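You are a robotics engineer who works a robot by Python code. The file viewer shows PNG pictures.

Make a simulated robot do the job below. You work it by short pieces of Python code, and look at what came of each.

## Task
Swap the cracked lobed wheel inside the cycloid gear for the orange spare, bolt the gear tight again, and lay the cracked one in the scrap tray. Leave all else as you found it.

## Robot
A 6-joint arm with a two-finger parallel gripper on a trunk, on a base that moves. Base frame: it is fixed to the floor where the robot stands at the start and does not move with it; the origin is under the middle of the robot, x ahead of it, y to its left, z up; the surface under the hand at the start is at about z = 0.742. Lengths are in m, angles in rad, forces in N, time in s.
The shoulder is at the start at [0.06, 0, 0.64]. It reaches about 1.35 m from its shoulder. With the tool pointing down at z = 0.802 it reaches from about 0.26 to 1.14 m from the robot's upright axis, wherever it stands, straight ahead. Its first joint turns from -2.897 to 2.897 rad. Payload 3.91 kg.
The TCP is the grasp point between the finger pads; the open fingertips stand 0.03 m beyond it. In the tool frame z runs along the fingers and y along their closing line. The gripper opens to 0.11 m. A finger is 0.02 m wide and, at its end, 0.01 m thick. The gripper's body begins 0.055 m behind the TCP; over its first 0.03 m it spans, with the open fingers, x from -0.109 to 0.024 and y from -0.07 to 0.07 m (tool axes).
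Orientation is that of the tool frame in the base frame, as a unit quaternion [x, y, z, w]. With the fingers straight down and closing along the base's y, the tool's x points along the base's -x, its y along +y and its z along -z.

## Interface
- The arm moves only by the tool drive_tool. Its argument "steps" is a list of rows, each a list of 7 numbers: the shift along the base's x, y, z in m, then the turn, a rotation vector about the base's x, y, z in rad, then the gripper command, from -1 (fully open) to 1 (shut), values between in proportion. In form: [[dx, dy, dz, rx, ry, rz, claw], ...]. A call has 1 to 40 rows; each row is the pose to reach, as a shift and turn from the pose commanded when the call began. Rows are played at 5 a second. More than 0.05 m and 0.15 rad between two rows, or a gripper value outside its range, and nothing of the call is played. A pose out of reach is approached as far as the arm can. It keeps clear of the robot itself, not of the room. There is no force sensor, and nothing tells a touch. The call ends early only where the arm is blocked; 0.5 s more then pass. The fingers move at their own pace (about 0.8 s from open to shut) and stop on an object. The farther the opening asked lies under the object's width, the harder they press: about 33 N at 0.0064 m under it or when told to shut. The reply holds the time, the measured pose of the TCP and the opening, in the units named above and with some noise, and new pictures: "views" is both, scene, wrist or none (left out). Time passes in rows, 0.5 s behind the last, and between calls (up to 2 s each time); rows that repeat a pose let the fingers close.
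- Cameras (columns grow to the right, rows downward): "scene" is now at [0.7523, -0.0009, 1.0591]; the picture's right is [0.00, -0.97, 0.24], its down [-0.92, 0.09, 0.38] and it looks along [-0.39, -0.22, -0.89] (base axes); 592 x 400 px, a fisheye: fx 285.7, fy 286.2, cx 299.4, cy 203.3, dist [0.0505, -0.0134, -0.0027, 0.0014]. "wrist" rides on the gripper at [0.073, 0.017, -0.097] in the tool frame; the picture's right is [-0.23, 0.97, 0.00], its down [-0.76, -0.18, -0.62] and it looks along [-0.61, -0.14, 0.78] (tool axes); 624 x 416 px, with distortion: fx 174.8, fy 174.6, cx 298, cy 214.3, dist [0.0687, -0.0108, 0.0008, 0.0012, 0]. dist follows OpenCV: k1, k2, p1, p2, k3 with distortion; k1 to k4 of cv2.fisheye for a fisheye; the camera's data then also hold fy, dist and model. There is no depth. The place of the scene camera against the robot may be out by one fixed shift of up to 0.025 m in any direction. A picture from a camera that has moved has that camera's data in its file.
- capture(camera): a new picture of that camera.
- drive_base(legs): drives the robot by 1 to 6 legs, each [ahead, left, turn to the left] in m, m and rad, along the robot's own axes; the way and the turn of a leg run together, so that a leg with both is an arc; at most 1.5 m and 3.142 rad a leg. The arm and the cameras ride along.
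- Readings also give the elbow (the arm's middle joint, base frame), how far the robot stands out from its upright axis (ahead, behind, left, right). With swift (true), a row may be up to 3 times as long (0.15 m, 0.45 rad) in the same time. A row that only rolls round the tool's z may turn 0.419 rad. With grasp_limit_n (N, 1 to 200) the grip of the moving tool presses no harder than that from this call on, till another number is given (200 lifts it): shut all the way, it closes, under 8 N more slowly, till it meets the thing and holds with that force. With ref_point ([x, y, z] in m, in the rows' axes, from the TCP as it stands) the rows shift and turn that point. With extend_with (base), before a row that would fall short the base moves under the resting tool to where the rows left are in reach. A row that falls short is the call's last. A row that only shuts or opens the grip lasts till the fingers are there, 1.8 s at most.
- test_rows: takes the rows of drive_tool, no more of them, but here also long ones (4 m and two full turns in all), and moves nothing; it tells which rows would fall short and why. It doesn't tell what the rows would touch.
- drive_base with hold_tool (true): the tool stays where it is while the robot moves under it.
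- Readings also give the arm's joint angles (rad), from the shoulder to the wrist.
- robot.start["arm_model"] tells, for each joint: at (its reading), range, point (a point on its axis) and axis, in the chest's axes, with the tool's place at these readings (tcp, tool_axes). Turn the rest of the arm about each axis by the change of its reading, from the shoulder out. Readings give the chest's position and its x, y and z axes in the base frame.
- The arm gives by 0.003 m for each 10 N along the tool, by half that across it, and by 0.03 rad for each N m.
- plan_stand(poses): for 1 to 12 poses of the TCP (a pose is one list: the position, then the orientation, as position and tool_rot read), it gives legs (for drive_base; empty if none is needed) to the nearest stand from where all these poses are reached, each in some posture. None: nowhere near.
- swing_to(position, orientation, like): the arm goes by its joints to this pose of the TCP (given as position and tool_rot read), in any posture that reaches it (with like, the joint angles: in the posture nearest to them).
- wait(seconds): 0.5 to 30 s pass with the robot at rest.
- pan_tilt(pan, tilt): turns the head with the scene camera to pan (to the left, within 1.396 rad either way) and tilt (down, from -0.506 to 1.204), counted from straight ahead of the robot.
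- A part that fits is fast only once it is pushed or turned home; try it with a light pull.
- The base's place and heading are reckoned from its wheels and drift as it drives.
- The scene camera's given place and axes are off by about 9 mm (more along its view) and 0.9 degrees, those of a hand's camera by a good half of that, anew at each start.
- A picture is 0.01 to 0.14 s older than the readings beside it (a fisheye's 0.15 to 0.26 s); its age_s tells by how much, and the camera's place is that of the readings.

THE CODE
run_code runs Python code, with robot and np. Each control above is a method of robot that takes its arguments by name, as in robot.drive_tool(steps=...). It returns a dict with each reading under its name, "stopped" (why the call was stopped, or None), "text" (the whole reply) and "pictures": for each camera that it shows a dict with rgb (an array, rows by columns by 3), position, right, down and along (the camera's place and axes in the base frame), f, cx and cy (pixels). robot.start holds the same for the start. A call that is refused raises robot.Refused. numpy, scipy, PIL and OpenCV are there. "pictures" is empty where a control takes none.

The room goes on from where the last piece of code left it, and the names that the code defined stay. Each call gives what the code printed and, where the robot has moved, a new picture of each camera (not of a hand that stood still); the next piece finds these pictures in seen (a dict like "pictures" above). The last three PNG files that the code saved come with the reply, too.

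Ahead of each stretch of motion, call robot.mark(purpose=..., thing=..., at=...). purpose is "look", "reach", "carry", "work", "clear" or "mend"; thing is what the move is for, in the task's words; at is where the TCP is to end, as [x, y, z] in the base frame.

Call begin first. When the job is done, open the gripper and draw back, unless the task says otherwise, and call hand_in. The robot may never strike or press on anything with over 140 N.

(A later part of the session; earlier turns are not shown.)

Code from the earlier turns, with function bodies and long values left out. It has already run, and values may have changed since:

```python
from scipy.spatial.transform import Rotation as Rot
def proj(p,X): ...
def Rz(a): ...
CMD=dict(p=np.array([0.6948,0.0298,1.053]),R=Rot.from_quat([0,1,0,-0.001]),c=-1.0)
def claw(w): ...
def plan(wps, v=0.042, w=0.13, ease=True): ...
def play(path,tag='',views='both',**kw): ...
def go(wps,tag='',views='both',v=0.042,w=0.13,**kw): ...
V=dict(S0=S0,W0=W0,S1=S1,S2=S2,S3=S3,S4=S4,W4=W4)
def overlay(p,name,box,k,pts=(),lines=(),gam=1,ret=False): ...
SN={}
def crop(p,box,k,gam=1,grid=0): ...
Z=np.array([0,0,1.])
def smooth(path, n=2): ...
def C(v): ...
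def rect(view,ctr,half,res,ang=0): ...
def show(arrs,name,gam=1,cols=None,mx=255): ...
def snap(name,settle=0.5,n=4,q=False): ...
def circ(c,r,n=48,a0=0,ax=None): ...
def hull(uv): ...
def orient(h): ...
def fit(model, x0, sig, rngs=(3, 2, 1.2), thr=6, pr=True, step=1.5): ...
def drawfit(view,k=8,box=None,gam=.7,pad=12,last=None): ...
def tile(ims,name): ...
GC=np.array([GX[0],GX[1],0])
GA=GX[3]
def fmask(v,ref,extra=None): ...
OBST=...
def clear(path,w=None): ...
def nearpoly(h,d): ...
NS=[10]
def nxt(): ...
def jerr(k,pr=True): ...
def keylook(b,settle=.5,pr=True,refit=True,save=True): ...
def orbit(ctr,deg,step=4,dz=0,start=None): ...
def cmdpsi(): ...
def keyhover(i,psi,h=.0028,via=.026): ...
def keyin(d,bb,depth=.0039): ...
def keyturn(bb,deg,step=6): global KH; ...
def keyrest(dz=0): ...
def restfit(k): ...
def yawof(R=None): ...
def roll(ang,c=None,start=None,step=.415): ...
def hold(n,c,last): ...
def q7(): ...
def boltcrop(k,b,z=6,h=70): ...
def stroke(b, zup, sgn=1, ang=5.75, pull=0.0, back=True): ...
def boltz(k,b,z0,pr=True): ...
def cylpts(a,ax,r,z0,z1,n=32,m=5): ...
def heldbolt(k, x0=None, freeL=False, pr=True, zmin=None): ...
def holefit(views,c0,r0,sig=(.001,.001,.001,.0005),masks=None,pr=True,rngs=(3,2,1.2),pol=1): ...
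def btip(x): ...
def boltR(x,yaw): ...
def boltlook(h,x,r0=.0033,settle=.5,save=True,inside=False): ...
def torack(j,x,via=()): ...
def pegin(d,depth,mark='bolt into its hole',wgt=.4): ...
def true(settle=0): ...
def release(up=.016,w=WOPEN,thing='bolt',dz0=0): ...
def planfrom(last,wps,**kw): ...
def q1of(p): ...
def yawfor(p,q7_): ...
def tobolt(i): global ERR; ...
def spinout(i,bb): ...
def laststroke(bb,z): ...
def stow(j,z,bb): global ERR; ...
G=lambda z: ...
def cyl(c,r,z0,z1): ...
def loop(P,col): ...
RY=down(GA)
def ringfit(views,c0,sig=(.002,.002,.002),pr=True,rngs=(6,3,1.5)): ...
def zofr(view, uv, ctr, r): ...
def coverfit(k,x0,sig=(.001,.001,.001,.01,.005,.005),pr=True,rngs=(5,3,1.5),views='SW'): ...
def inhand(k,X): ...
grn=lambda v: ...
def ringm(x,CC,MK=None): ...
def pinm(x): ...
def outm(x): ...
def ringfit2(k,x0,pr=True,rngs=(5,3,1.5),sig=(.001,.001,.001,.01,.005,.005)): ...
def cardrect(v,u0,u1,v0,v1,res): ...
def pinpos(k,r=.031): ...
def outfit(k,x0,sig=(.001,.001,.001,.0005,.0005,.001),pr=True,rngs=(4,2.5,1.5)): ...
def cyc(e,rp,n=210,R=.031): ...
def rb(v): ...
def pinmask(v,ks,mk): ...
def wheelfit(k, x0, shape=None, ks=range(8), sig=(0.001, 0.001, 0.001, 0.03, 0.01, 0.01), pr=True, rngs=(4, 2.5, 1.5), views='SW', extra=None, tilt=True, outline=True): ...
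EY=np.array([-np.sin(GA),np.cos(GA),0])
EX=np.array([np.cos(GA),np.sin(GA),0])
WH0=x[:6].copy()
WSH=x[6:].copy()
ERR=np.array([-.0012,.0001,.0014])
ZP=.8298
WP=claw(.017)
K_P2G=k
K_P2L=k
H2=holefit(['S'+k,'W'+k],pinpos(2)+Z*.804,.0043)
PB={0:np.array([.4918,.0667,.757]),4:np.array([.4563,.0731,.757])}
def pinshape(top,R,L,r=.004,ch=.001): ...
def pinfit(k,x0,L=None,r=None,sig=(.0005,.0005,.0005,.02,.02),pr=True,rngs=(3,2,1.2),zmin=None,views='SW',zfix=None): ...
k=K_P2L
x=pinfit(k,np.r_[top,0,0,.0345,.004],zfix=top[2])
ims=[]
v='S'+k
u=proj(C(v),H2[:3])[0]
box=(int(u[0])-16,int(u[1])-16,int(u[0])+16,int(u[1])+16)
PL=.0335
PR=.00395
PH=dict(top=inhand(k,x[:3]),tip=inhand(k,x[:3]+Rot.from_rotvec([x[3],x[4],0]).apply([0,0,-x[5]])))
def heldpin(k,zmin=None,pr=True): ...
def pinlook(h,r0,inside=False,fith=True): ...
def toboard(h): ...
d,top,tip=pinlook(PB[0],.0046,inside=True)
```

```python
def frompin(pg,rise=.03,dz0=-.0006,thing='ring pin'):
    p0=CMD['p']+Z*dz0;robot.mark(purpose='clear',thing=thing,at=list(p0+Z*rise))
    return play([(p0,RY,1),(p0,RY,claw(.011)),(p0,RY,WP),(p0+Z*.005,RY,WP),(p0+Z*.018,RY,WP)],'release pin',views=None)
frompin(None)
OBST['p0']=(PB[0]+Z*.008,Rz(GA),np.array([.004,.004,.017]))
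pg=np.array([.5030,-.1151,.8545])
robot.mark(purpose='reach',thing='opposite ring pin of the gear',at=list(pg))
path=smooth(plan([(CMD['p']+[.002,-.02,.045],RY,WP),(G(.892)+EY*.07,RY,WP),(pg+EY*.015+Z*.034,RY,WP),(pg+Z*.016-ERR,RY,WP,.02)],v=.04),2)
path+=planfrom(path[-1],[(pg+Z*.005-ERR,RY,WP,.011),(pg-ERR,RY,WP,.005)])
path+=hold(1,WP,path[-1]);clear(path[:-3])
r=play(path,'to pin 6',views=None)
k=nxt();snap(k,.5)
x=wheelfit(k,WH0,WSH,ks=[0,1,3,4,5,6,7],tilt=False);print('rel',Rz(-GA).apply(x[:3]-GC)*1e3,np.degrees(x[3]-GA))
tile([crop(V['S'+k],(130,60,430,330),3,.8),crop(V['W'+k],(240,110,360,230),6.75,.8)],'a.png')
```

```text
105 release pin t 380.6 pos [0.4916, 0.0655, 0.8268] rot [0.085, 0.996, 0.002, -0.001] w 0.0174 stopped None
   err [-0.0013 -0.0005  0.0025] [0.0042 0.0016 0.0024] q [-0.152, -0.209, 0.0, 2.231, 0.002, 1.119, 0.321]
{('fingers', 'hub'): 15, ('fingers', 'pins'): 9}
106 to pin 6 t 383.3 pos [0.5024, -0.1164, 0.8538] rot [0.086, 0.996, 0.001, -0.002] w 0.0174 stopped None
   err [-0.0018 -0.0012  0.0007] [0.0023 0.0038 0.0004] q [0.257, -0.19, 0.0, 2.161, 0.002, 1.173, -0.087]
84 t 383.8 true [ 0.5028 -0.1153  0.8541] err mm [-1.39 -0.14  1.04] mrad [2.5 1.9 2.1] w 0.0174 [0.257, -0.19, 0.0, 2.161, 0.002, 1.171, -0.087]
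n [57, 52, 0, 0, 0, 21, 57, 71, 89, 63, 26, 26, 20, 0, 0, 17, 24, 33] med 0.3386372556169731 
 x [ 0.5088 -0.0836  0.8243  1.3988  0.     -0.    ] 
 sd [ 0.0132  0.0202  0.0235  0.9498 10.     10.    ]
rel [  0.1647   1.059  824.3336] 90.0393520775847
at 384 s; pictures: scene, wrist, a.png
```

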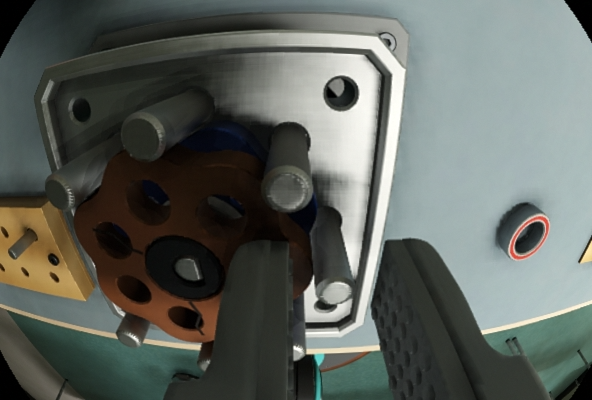

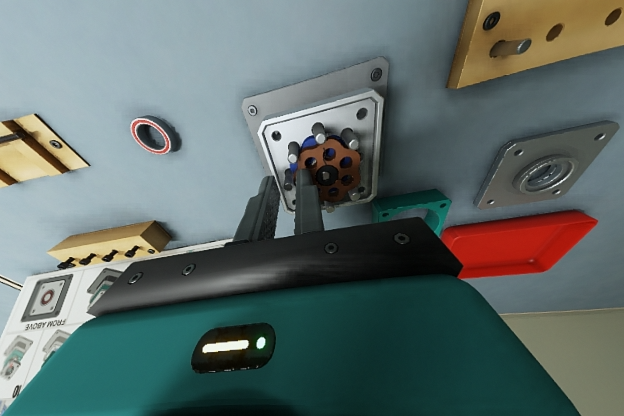

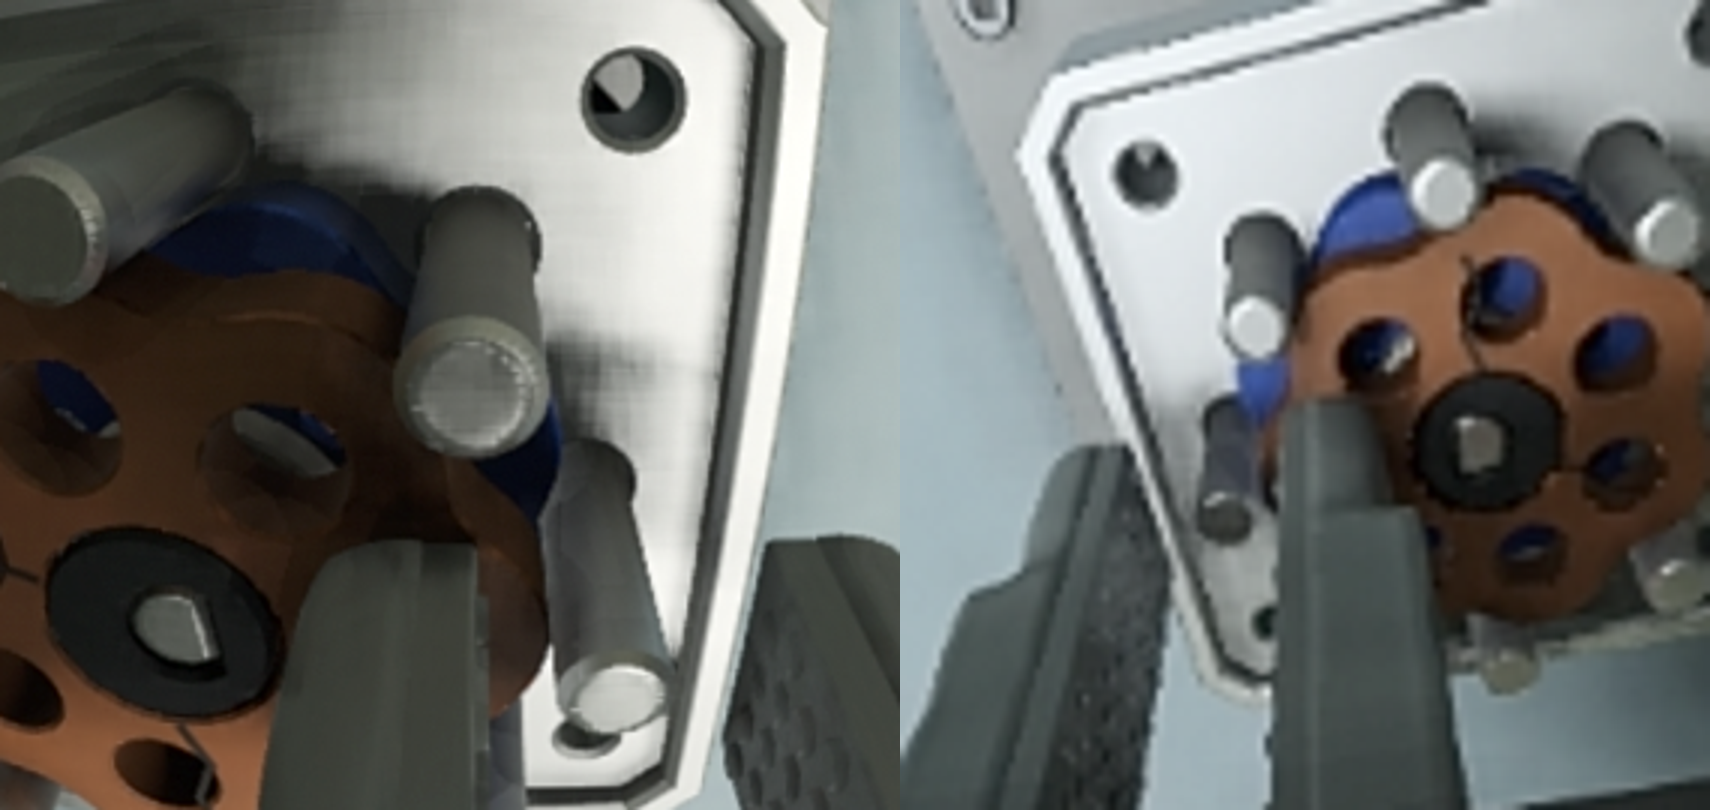

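```python
p0=CMD['p']+Z*.0005
r=play([(p0,RY,1)],'grip pin 6',views=None)
k=nxt();snap(k);K_P6G=k
robot.mark(purpose='carry',thing='opposite ring pin of the gear',at=list(PB[4]+Z*.05))
r=go([(p0+Z*.008,None,1,.004),(p0+Z*.022,None,1,.007),(p0+Z*.044,None,1,.022)],'lift pin 6',views=None)
k=nxt();snap(k);K_P6L=k
hz=SN[K_P6G]['p'][2]-ZP;PH=dict(top=np.array([0,0,hz]),tip=np.array([0,0,hz+PL]));print(hz)
top,tip=heldpin(k)
tile([drawfit('S'+k,6,(270,150,390,310)),drawfit('W'+k,16,(265,140,325,200))],'a.png')
H6=holefit(['S'+k,'W'+k],pinpos(6)+Z*.8043,.0048)
tile([drawfit('S'+k,14),drawfit('W'+k,20)],'b.png')
```

```text
107 grip pin 6 t 384.3 pos [0.5024, -0.1162, 0.8539] rot [0.084, 0.996, 0.001, -0.001] w 0.0063 stopped None
   err [-0.0018 -0.001   0.0003] [0.0022 0.0018 0.0044] q [0.257, -0.19, 0.0, 2.161, 0.002, 1.173, -0.087]
85 t 384.8 true [ 0.5027 -0.1152  0.8541] err mm [-1.5  -0.03  0.48] mrad [3.3 2.8 2.1] w 0.0063 [0.257, -0.19, 0.0, 2.161, 0.002, 1.173, -0.087]
108 lift pin 6 t 386.4 pos [0.5026, -0.1154, 0.8987] rot [0.086, 0.996, 0.002, -0.002] w 0.0063 stopped None
   err [-0.0016 -0.0002  0.0011] [0.0043 0.0036 0.0004] q [0.258, -0.211, 0.0, 2.094, 0.002, 1.26, -0.087]
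86 t 386.9 true [ 0.5031 -0.116   0.8986] err mm [-1.1  -0.83  0.99] mrad [2.8 2.9 2.1] w 0.0063 [0.258, -0.211, 0.0, 2.094, 0.002, 1.26, -0.087]
0.02428326266676739
  pin in hand top [ 1.1  -0.47 25.61] tip [-0.81 -0.13 59.06] tilt [  3.  -55.1] [84, 18, 13]
  hole [ 0.5031 -0.1149  0.8035  0.005 ] shift [-0.01  0.23 -0.84] sd [0.06 0.04 0.16 0.03] [53, 25]
at 387 s; pictures: scene, wrist, a.png, b.png
```

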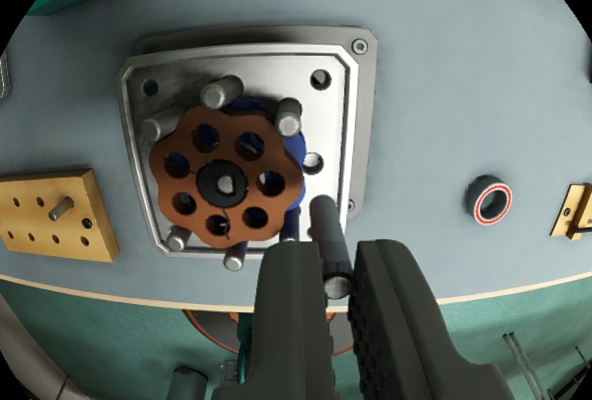

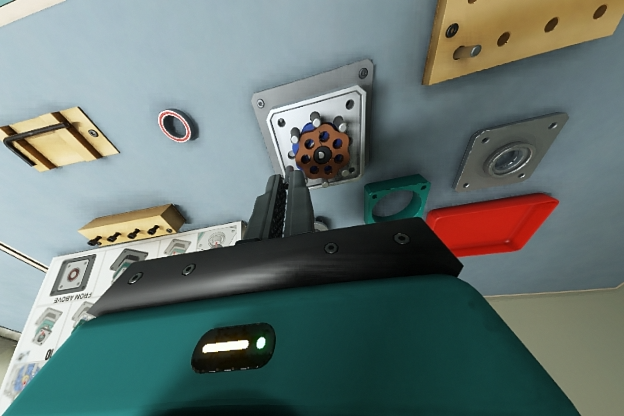

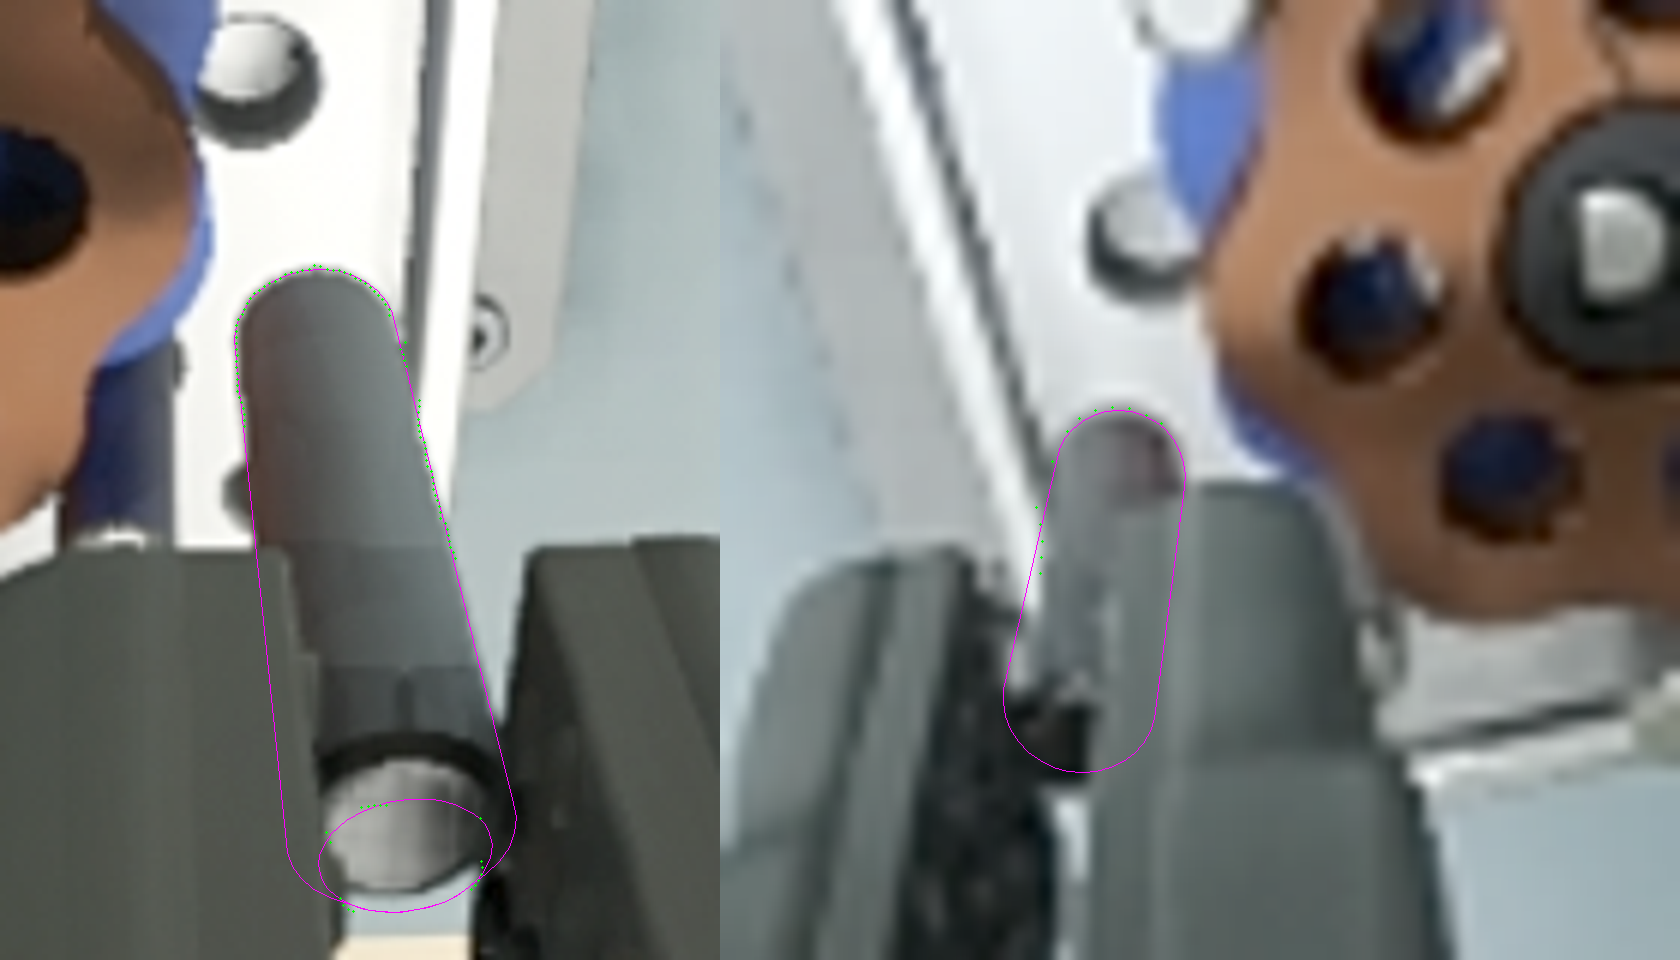

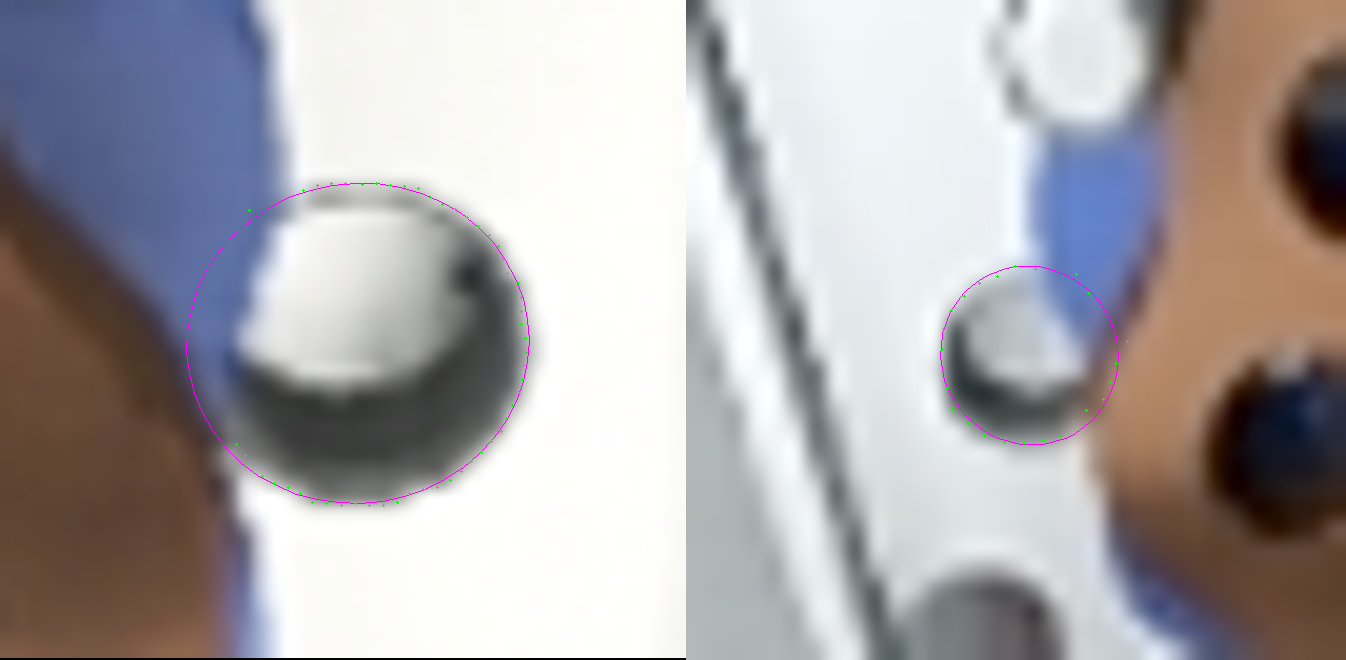

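```python
k=K_P6L;PH=dict(top=np.array([-.0005,-.0002,.0255]),tip=np.array([-.0005,0,.0255+PL]))
top,tip=heldpin(k);PH=dict(top=inhand(k,top),tip=inhand(k,tip))
tile([drawfit('S'+k,6,(270,150,390,310)),drawfit('W'+k,16,(265,140,325,200))],'a.png')
PB[4]=holefit(['S82','W82','S83','W83'],PB[4],.0046)[:3]
p0=CMD['p'];pt=np.r_[PB[4][:2],.7578]+Z*.0035-RY.apply(PH['tip']);print(pt)
path=smooth(plan([(G(.903)-EX*.012,RY,1),(G(.897)+EY*.075-EX*.04,RY,1),(pt+[0,-.012,.045],RY,1),(pt+Z*.012-ERR,RY,1,.03)],v=.04),2)
path+=planfrom(path[-1],[(pt-ERR,RY,1,.007)]);clear(path,.0065)
print(np.array([q[0] for q in path]))
```

```text
pin in hand top [-0.34 -0.13 25.73] tip [-0.59 -0.16 59.23] tilt [ 0.7 -4.4] [87, 57, 15]
  hole [0.4564 0.0724 0.7582 0.0046] shift [-0.08 -0.31  0.78] sd [0.04 0.04 0.06 0.03] [3, 36, 19, 38]
[0.4559 0.0727 0.8205]
{('fingers', 'p0'): 22}
[[ 0.4976 -0.0849  0.9002]
 [ 0.4919 -0.0567  0.9005]
 [ 0.4863 -0.0297  0.8981]
 [ 0.4789 -0.0016  0.8918]
 [ 0.4692  0.0272  0.8803]
 [ 0.461   0.0508  0.865 ]
 [ 0.4573  0.065   0.8482]
 [ 0.4571  0.0726  0.8311]
 [ 0.4571  0.0726  0.8251]
 [ 0.4571  0.0726  0.8191]]
at 387 s; pictures: a.png
```

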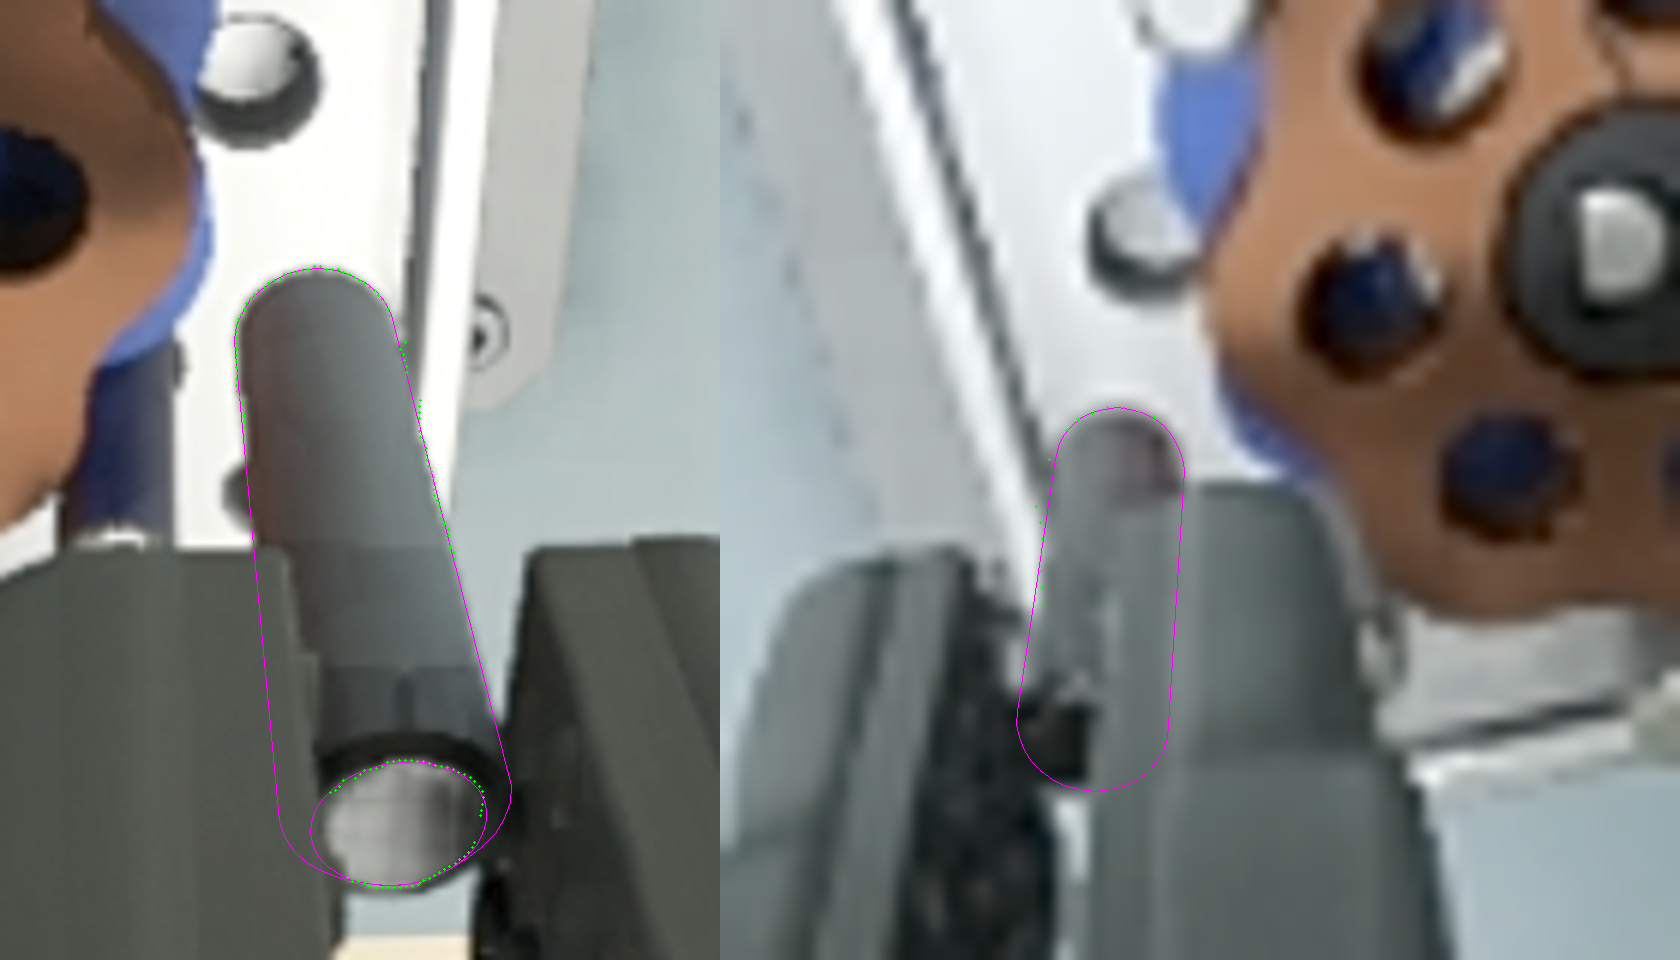

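```python
PB[4][2]=.7578
play(path,'to board',views=None);d,top,tip=pinlook(PB[4],.0046,fith=False)
if np.hypot(*d[:2])<.0016:
    pegin(d,.0095,mark='opposite ring pin to the pin board')
    d,top,tip=pinlook(PB[4],.0046,inside=True)
```

```text
109 to board t 389.3 pos [0.4553, 0.0724, 0.8197] rot [0.086, 0.996, 0.002, -0.002] w 0.0063 stopped None
   err [-0.0018 -0.0002  0.0006] [0.0043 0.0036 0.0004] q [-0.18, -0.265, 0.0, 2.29, 0.002, 1.119, 0.349]
87 t 389.8 true [0.4563 0.0724 0.8194] err mm [-0.79 -0.22  0.25] mrad [2.4 2.8 2.1] w 0.0063 [-0.18, -0.265, 0.0, 2.29, 0.002, 1.117, 0.349]
  pin in hand top [-0.33 -0.32 25.96] tip [-0.81 -0.13 59.45] tilt [  5.7 -12.3] [73, 30, 16]
  tip-hole mm [ 0.46 -0.18  2.12] top [0.4565 0.0721 0.7934]
110 enter t 391.9 pos [0.4557, 0.0728, 0.8084] rot [0.086, 0.996, 0.001, -0.002] w 0.0063 stopped None
   err [-0.0011  0.0002  0.0014] [0.0023 0.0038 0.0004] q [-0.182, -0.257, 0.0, 2.306, 0.002, 1.094, 0.351]
88 t 392.4 true [0.4562 0.0728 0.8085] err mm [-0.59  0.13  1.43] mrad [2.4 2.8 2.1] w 0.0063 [-0.182, -0.258, 0.0, 2.306, 0.002, 1.094, 0.351]
  pin in hand top [-0.54 -0.24 25.76] tip [-0.97 -0.17 59.25] tilt [  2.1 -10.2] [19, 11, 3]
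  tip-hole mm [ 0.52  0.15 -8.58] top [0.4566 0.0725 0.7827]
at 392 s; pictures: scene, wrist, k87.png, k88.png
```

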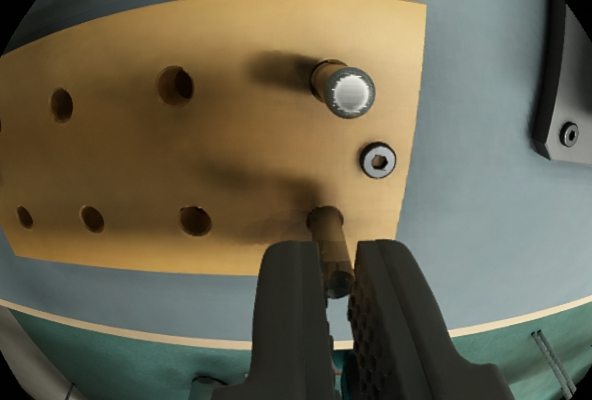

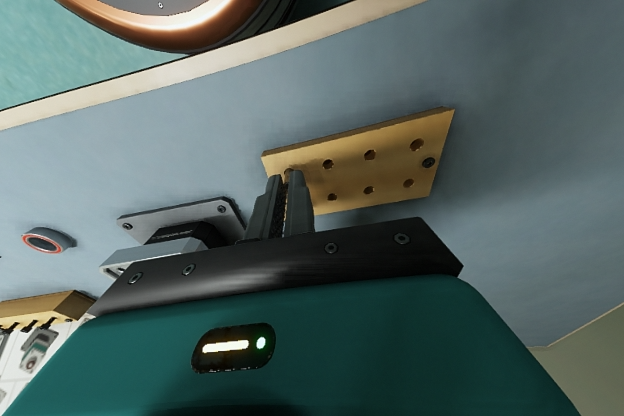

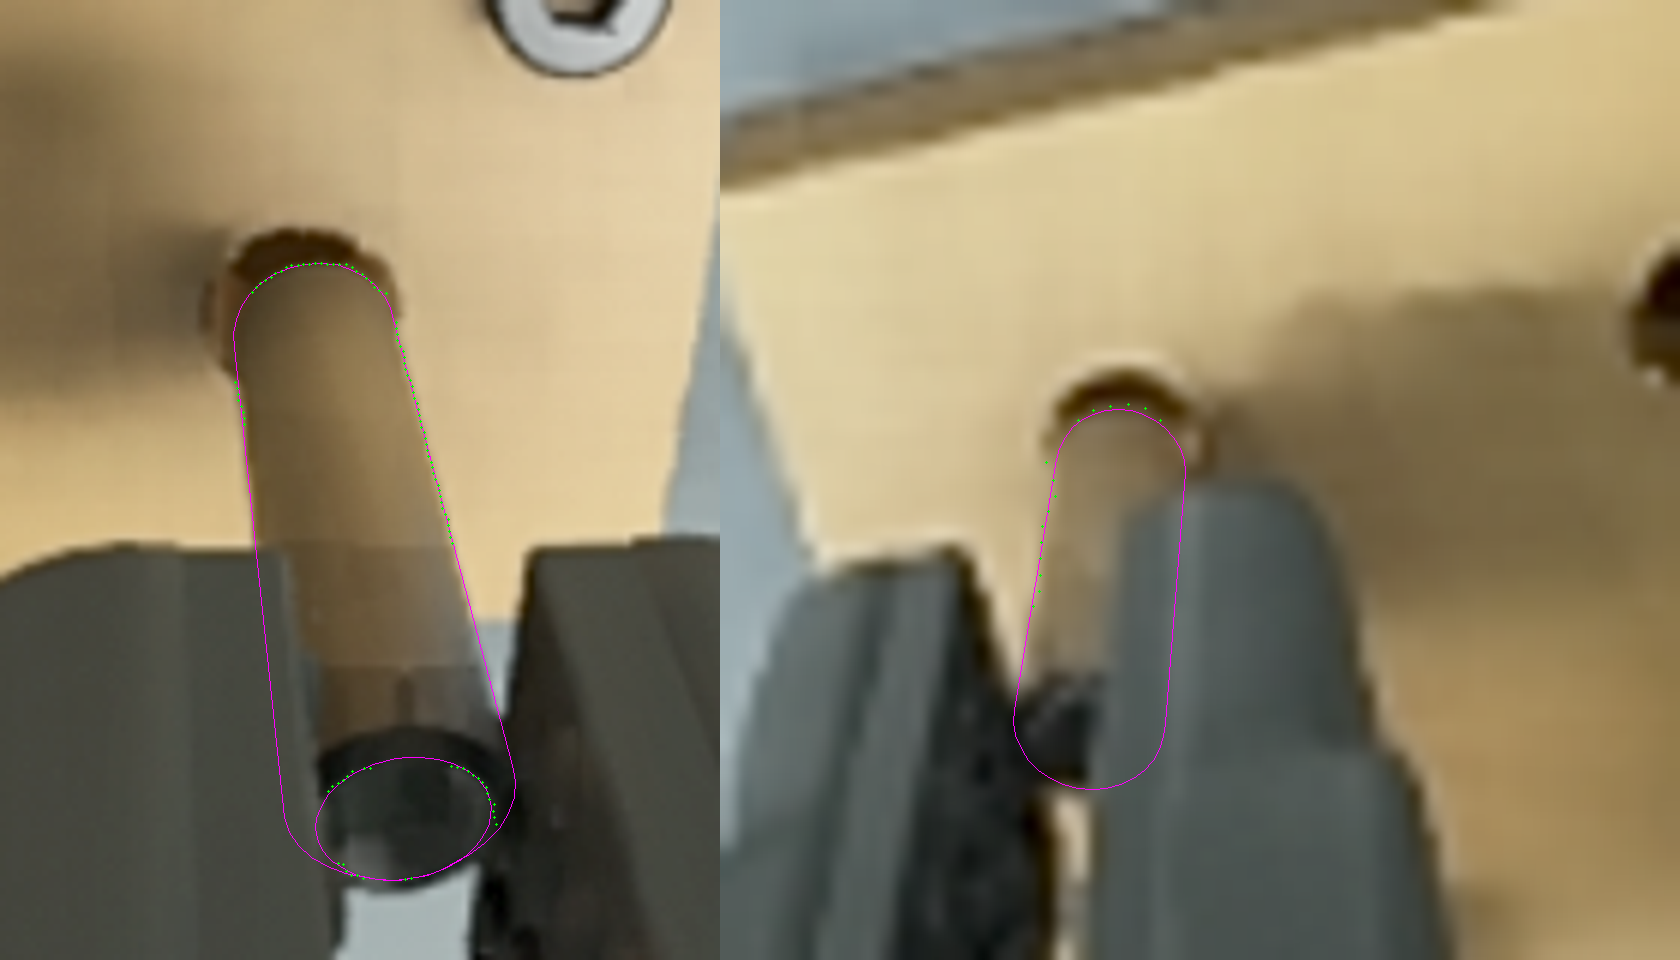

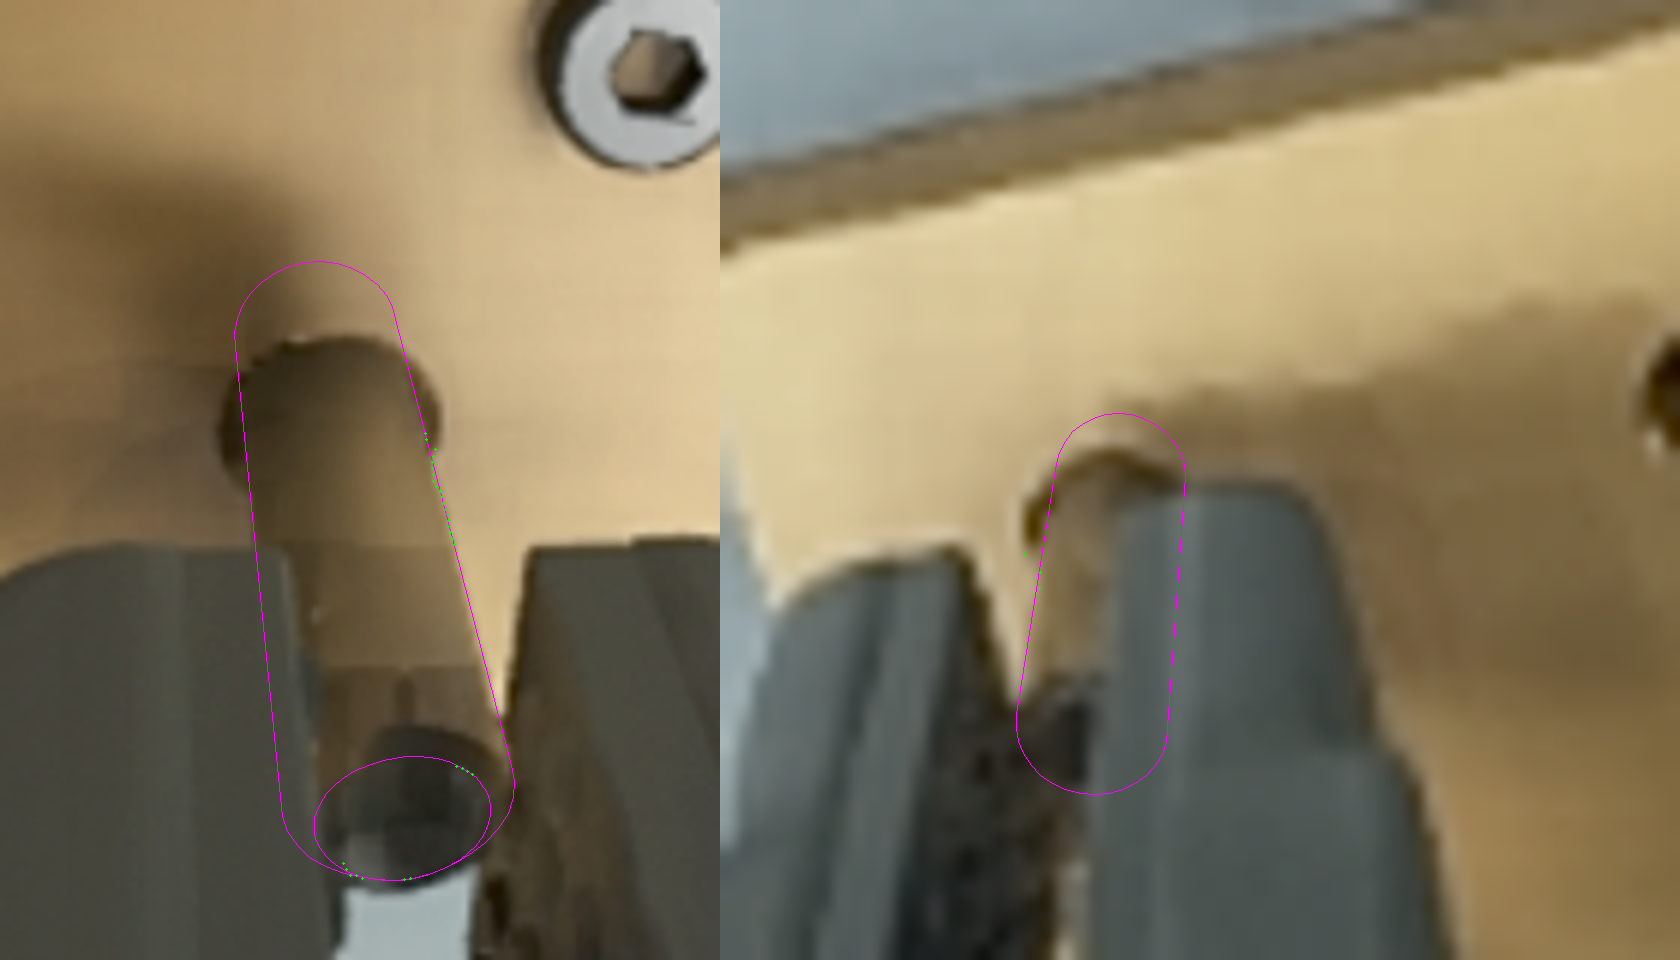

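```python
K_PB=str(NS[0])
sc=[]
for v in V:
    c=C(v);P=np.array([[.74,.06,.76],[.88,.06,.76],[.88,.25,.76],[.74,.25,.76],[.81,.15,.76]]);dep=(P-c['position'])@np.array(c['along'])
    if (dep>0).all():
        a=c['rgb'].astype(float);m=(a[...,0]>100)&(a[...,1]<.42*a[...,0])&(a[...,2]<.42*a[...,0]);sc.append((int(m.sum()),v))
print(sorted(sc)[::-1][:12])
vs=['S0','S1','W86','W79']+[v for _,v in sorted(sc)[::-1][:2]]
show([rect(v,[.81,.13,.765],.15,.0006,GA) for v in vs],'a.png',cols=3)
ims=[]
for v,box,kk in(('S79',(320,100,520,300),5),('S84',(60,110,330,350),4.16)):
    T=lambda dz:WH0[:3]-Z*dz+Rz(WH0[3]).apply(cyc(WSH[0],WSH[1]-.0003))
    ims.append(overlay(C(v),None,box,kk,lines=[(T(.008),'yellow'),(T(.010),'cyan')],gam=.45,ret=True))
tile(ims,'b.png')
```

```text
[(14551, 'S0x'), (14551, 'S0'), (14302, 'W78'), (12601, 'W76'), (12570, 'S55'), (12466, 'S56'), (12400, 'W77'), (10445, 'W71'), (9932, 'S50'), (9755, 'S49'), (9576, 'W72'), (9285, 'S48')]
at 392 s; pictures: a.png
```

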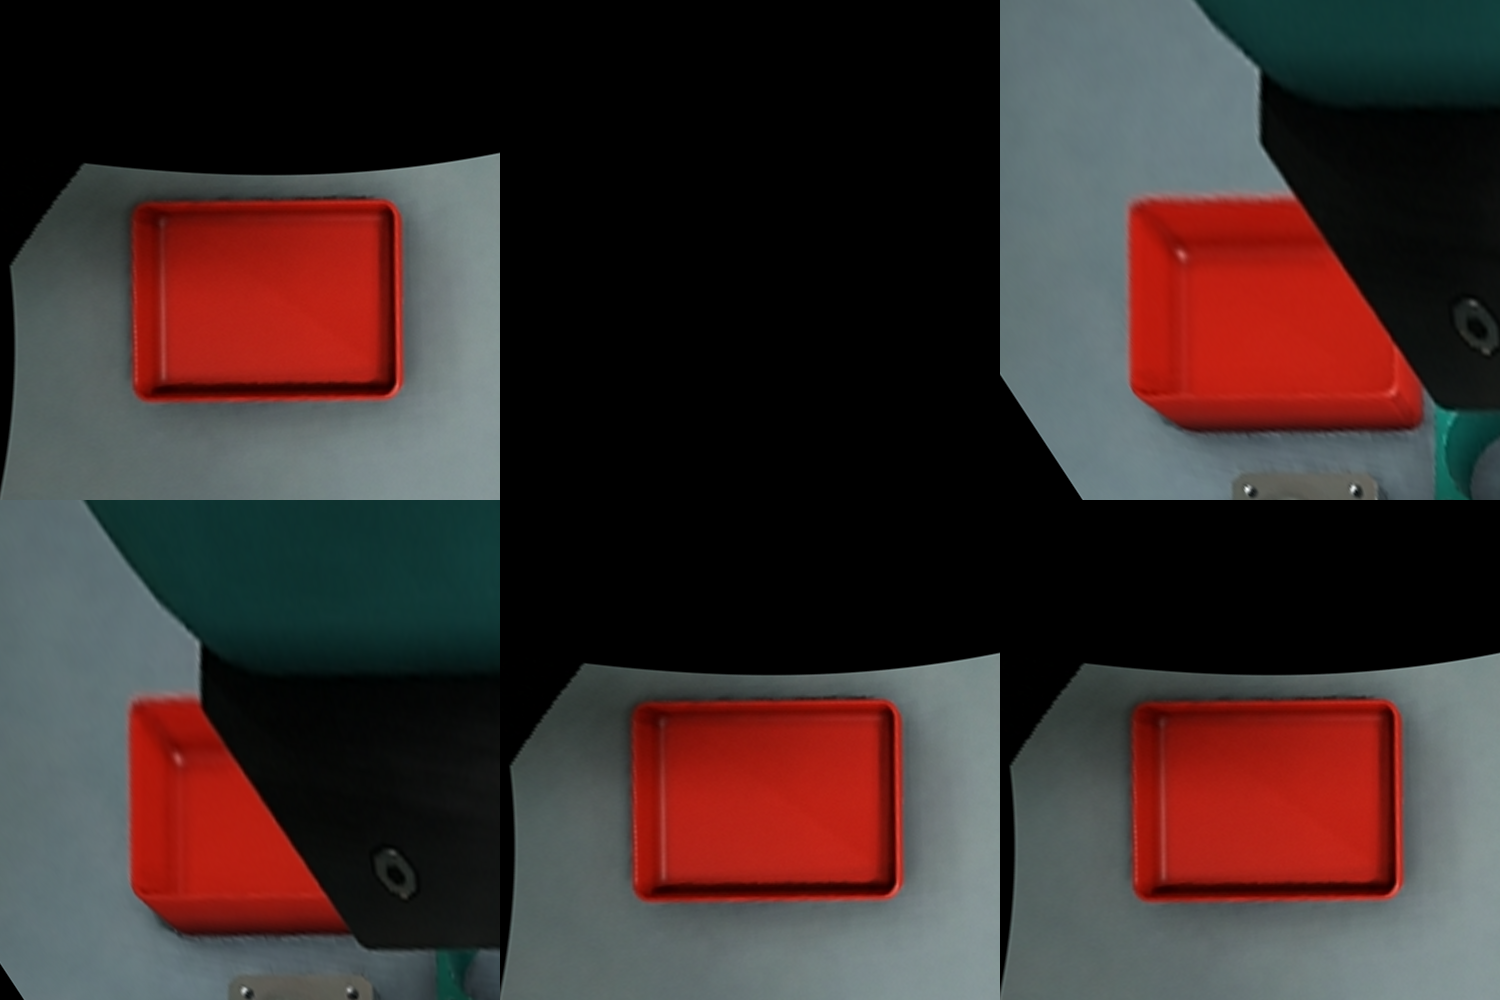

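```python
TRAY=np.array([.81,.13,0])-.030*EX-.0102*EY;print(TRAY)
OBST['tray']=(TRAY+Z*.753,Rz(GA),np.array([.06,.081,.011]))
ims=[]
for v,box,kk in(('S79',(320,100,480,240),5),('S84',(120,110,330,250),5)):
    T=lambda dz:WH0[:3]-Z*dz+Rz(WH0[3]).apply(cyc(WSH[0],WSH[1]-.0003))
    ims.append(overlay(C(v),None,box,kk,lines=[(T(.008),'yellow'),(T(.010),'cyan')],gam=.45,ret=True))
tile(ims,'b.png')
SP=np.array([.8218,-.1008,.751])
show([rect(v,SP,.04,.0002,GA) for v in ('S0','S1','S78','S76')],'a.png',.7)
```

```text
[0.7787 0.1251 0.    ]
at 392 s; pictures: b.png, a.png
```

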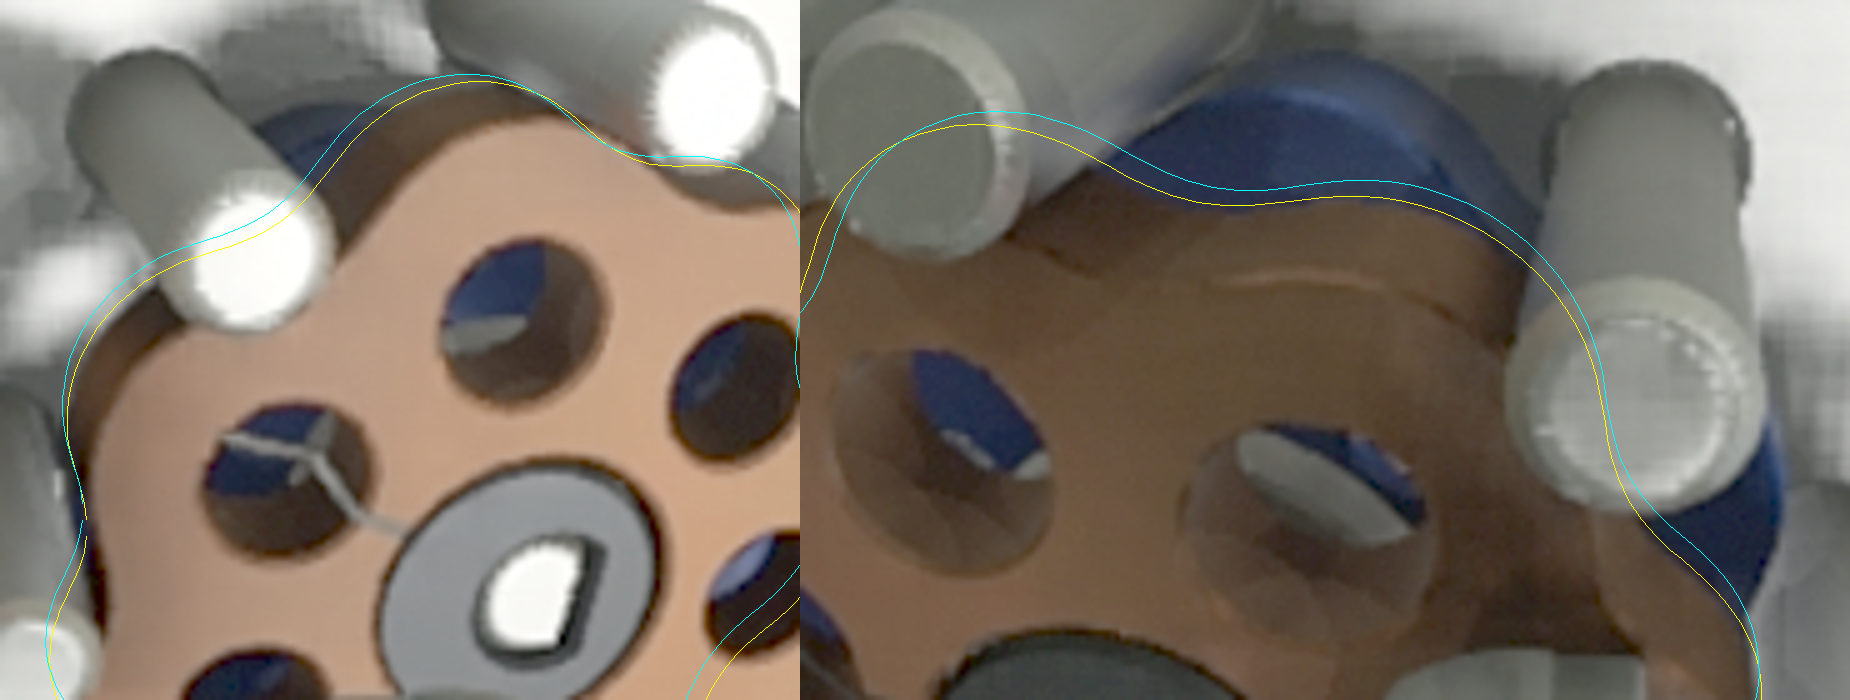

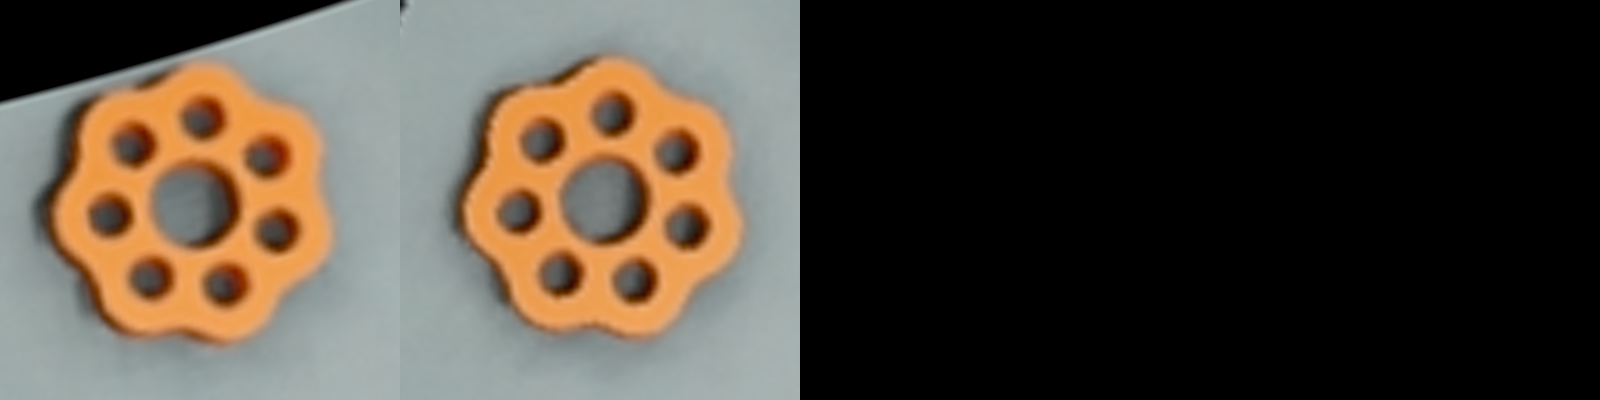

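```python
frompin(None,thing='opposite ring pin')
OBST['p4']=(PB[4]+Z*.008,Rz(GA),np.array([.004,.004,.017]))
WW=claw(.066);pg=G(.8478)+EY*.0001
robot.mark(purpose='reach',thing='cracked lobed wheel',at=list(pg))
path=smooth(plan([(CMD['p']+[.008,-.02,.045],RY,claw(.03)),(G(.892)+EY*.06-EX*.01,RY,WW),(pg+EY*.006+Z*.036,RY,WW),(pg+Z*.02-ERR,RY,WW,.02)],v=.04),2)
path+=planfrom(path[-1],[(pg+Z*.008-ERR,RY,WW,.012),(pg-ERR,RY,WW,.004)])
clear(path[:-3])
r=play(path,'to wheel',views=None)
k=nxt();snap(k,.5)
KS=[0,1,3,4,5,7]
x=wheelfit(k,WH0,WSH,ks=KS,tilt=False);print('rel',Rz(-GA).apply(x[:3]-GC)*1e3,np.degrees(x[3]-GA),'in hand',inhand(k,x[:3]));WH1=x.copy();K_WG0=k
tile([drawfit('S'+k,3,(130,60,530,380)),drawfit('W'+k,8,(230,110,350,230))],'a.png')
```

```text
111 release pin t 394.3 pos [0.4555, 0.0732, 0.8269] rot [0.085, 0.996, -0.001, 0.0] w 0.0178 stopped None
   err [-0.0013  0.0006  0.0025] [-0.002   0.0002  0.0024] q [-0.182, -0.271, 0.0, 2.283, 0.0, 1.127, 0.353]
{('fingers', 'gear'): 28, ('fingers', 'hub'): 14, ('fingers', 'pins'): 6}
112 to wheel t 396.9 pos [0.5091, -0.0852, 0.8477] rot [0.085, 0.996, 0.004, 0.0] w 0.0664 stopped None
   err [-0.0005 -0.0006  0.0013] [ 0.008  -0.0007  0.0024] q [0.188, -0.19, 0.0, 2.171, 0.005, 1.159, -0.023]
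89 t 397.4 true [ 0.5085 -0.0846  0.8483] err mm [-1.14  0.02  1.88] mrad [5.5 0.1 3.2] w 0.0664 [0.188, -0.19, 0.0, 2.171, 0.005, 1.159, -0.023]
n [212, 67, 64, 64, 59, 85, 54, 71, 147, 75, 25, 27, 24, 23, 21, 21, 23, 46] med 0.43242025320533917 
 x [ 0.5088 -0.0833  0.8244  1.4039  0.     -0.    ] 
 sd [ 0.0107  0.0077  0.0132  0.6043 10.     10.    ]
rel [  0.1542   1.345  824.373 ] 90.33236214435215 in hand [-0.0001  0.0012  0.0239]
at 397 s; pictures: scene, wrist
```

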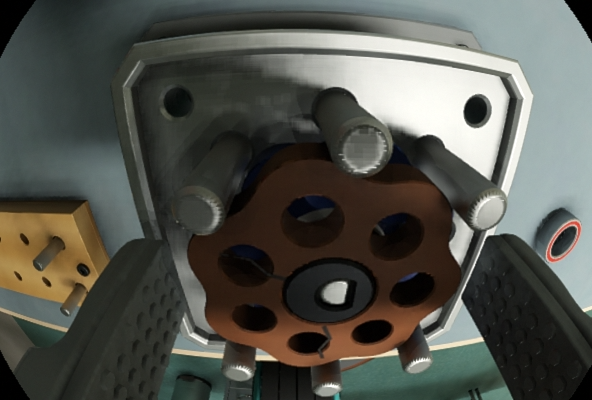

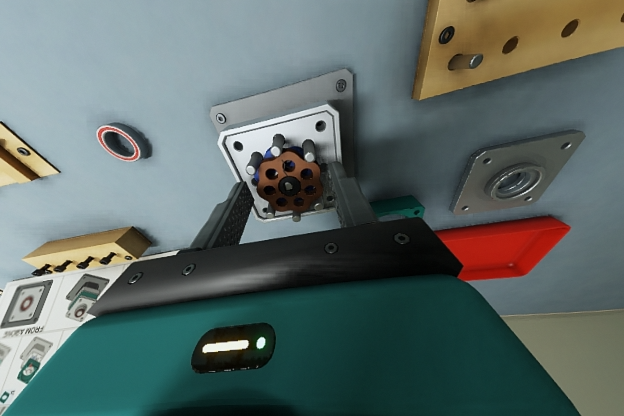

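```python
r=play([(CMD['p'],RY,1)],'grip wheel',views=None,grasp_limit_n=18)
k=nxt();snap(k,.5);K_WG=k
x=wheelfit(k,WH1,WSH,ks=KS);print('rel',Rz(-GA).apply(x[:3]-GC)*1e3,np.degrees(x[3]-GA),'in hand',inhand(k,x[:3]));WH2=x.copy()
robot.mark(purpose='carry',thing='cracked lobed wheel',at=list(TRAY+Z*.777))
p0=CMD['p'].copy()
r=go([(p0+Z*.005,None,1,.0025)],'lift wheel',views=None)
k=nxt();snap(k,.5)
x=wheelfit(k,np.r_[WH2[:3]+SN[k]['p']-SN[K_WG]['p'],WH2[3:]],WSH,ks=KS);print('rel',Rz(-GA).apply(x[:3]-GC)*1e3,np.degrees(x[3]-GA),'in hand',inhand(k,x[:3]))
tile([crop(V['S'+K_WG],(170,130,490,390),2.5,.6),crop(V['S'+k],(170,130,490,390),2.5,.6)],'a.png')
```

```text
113 grip wheel t 398.6 pos [0.5084, -0.0838, 0.8475] rot [0.085, 0.996, 0.001, -0.001] w 0.0537 stopped None
   err [-0.0012  0.0008  0.0011] [0.0022 0.0018 0.0024] q [0.187, -0.188, 0.0, 2.171, 0.002, 1.161, -0.019]
90 t 399.1 true [ 0.5083 -0.0841  0.8481] err mm [-1.35  0.52  1.7 ] mrad [4.7 2.9 2.9] w 0.0535 [0.187, -0.188, 0.0, 2.171, 0.003, 1.161, -0.019]
n [217, 66, 56, 64, 66, 62, 73, 67, 154, 65, 25, 26, 25, 21, 21, 21, 22, 46] med 0.389855189896039 
 x [ 0.5085 -0.0835  0.8243  1.4041 -0.0033  0.0102] 
 sd [0.0143 0.0073 0.0158 0.5378 0.7278 0.672 ]
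rel [ -0.0673   1.0768 824.3456] 90.34394607057102 in hand [-0.0002  0.0005  0.0238]
114 lift wheel t 399.9 pos [0.5082, -0.084, 0.8517] rot [0.085, 0.996, 0.002, -0.003] w 0.0535 stopped None
   err [-0.0014  0.0006  0.0003] [0.0045 0.0056 0.0024] q [0.19, -0.188, 0.0, 2.164, 0.007, 1.171, -0.023]
91 t 400.4 true [ 0.5089 -0.0843  0.8521] err mm [-0.77  0.25  0.74] mrad [8.1 5.4 2.8] w 0.0535 [0.19, -0.188, 0.0, 2.162, 0.007, 1.173, -0.023]
n [213, 63, 56, 64, 50, 67, 83, 69, 140, 71, 25, 26, 24, 23, 21, 21, 23, 46] med 0.36194727408034294 
 x [ 0.5092 -0.0837  0.8284  1.4022  0.0019  0.005 ] 
 sd [0.0119 0.0064 0.014  0.4507 0.7908 0.6529]
rel [  0.5745   0.9595 828.4489] 90.2346542922847 in hand [-0.0003  0.0005  0.0237]
at 400 s; pictures: scene, wrist, a.png
```

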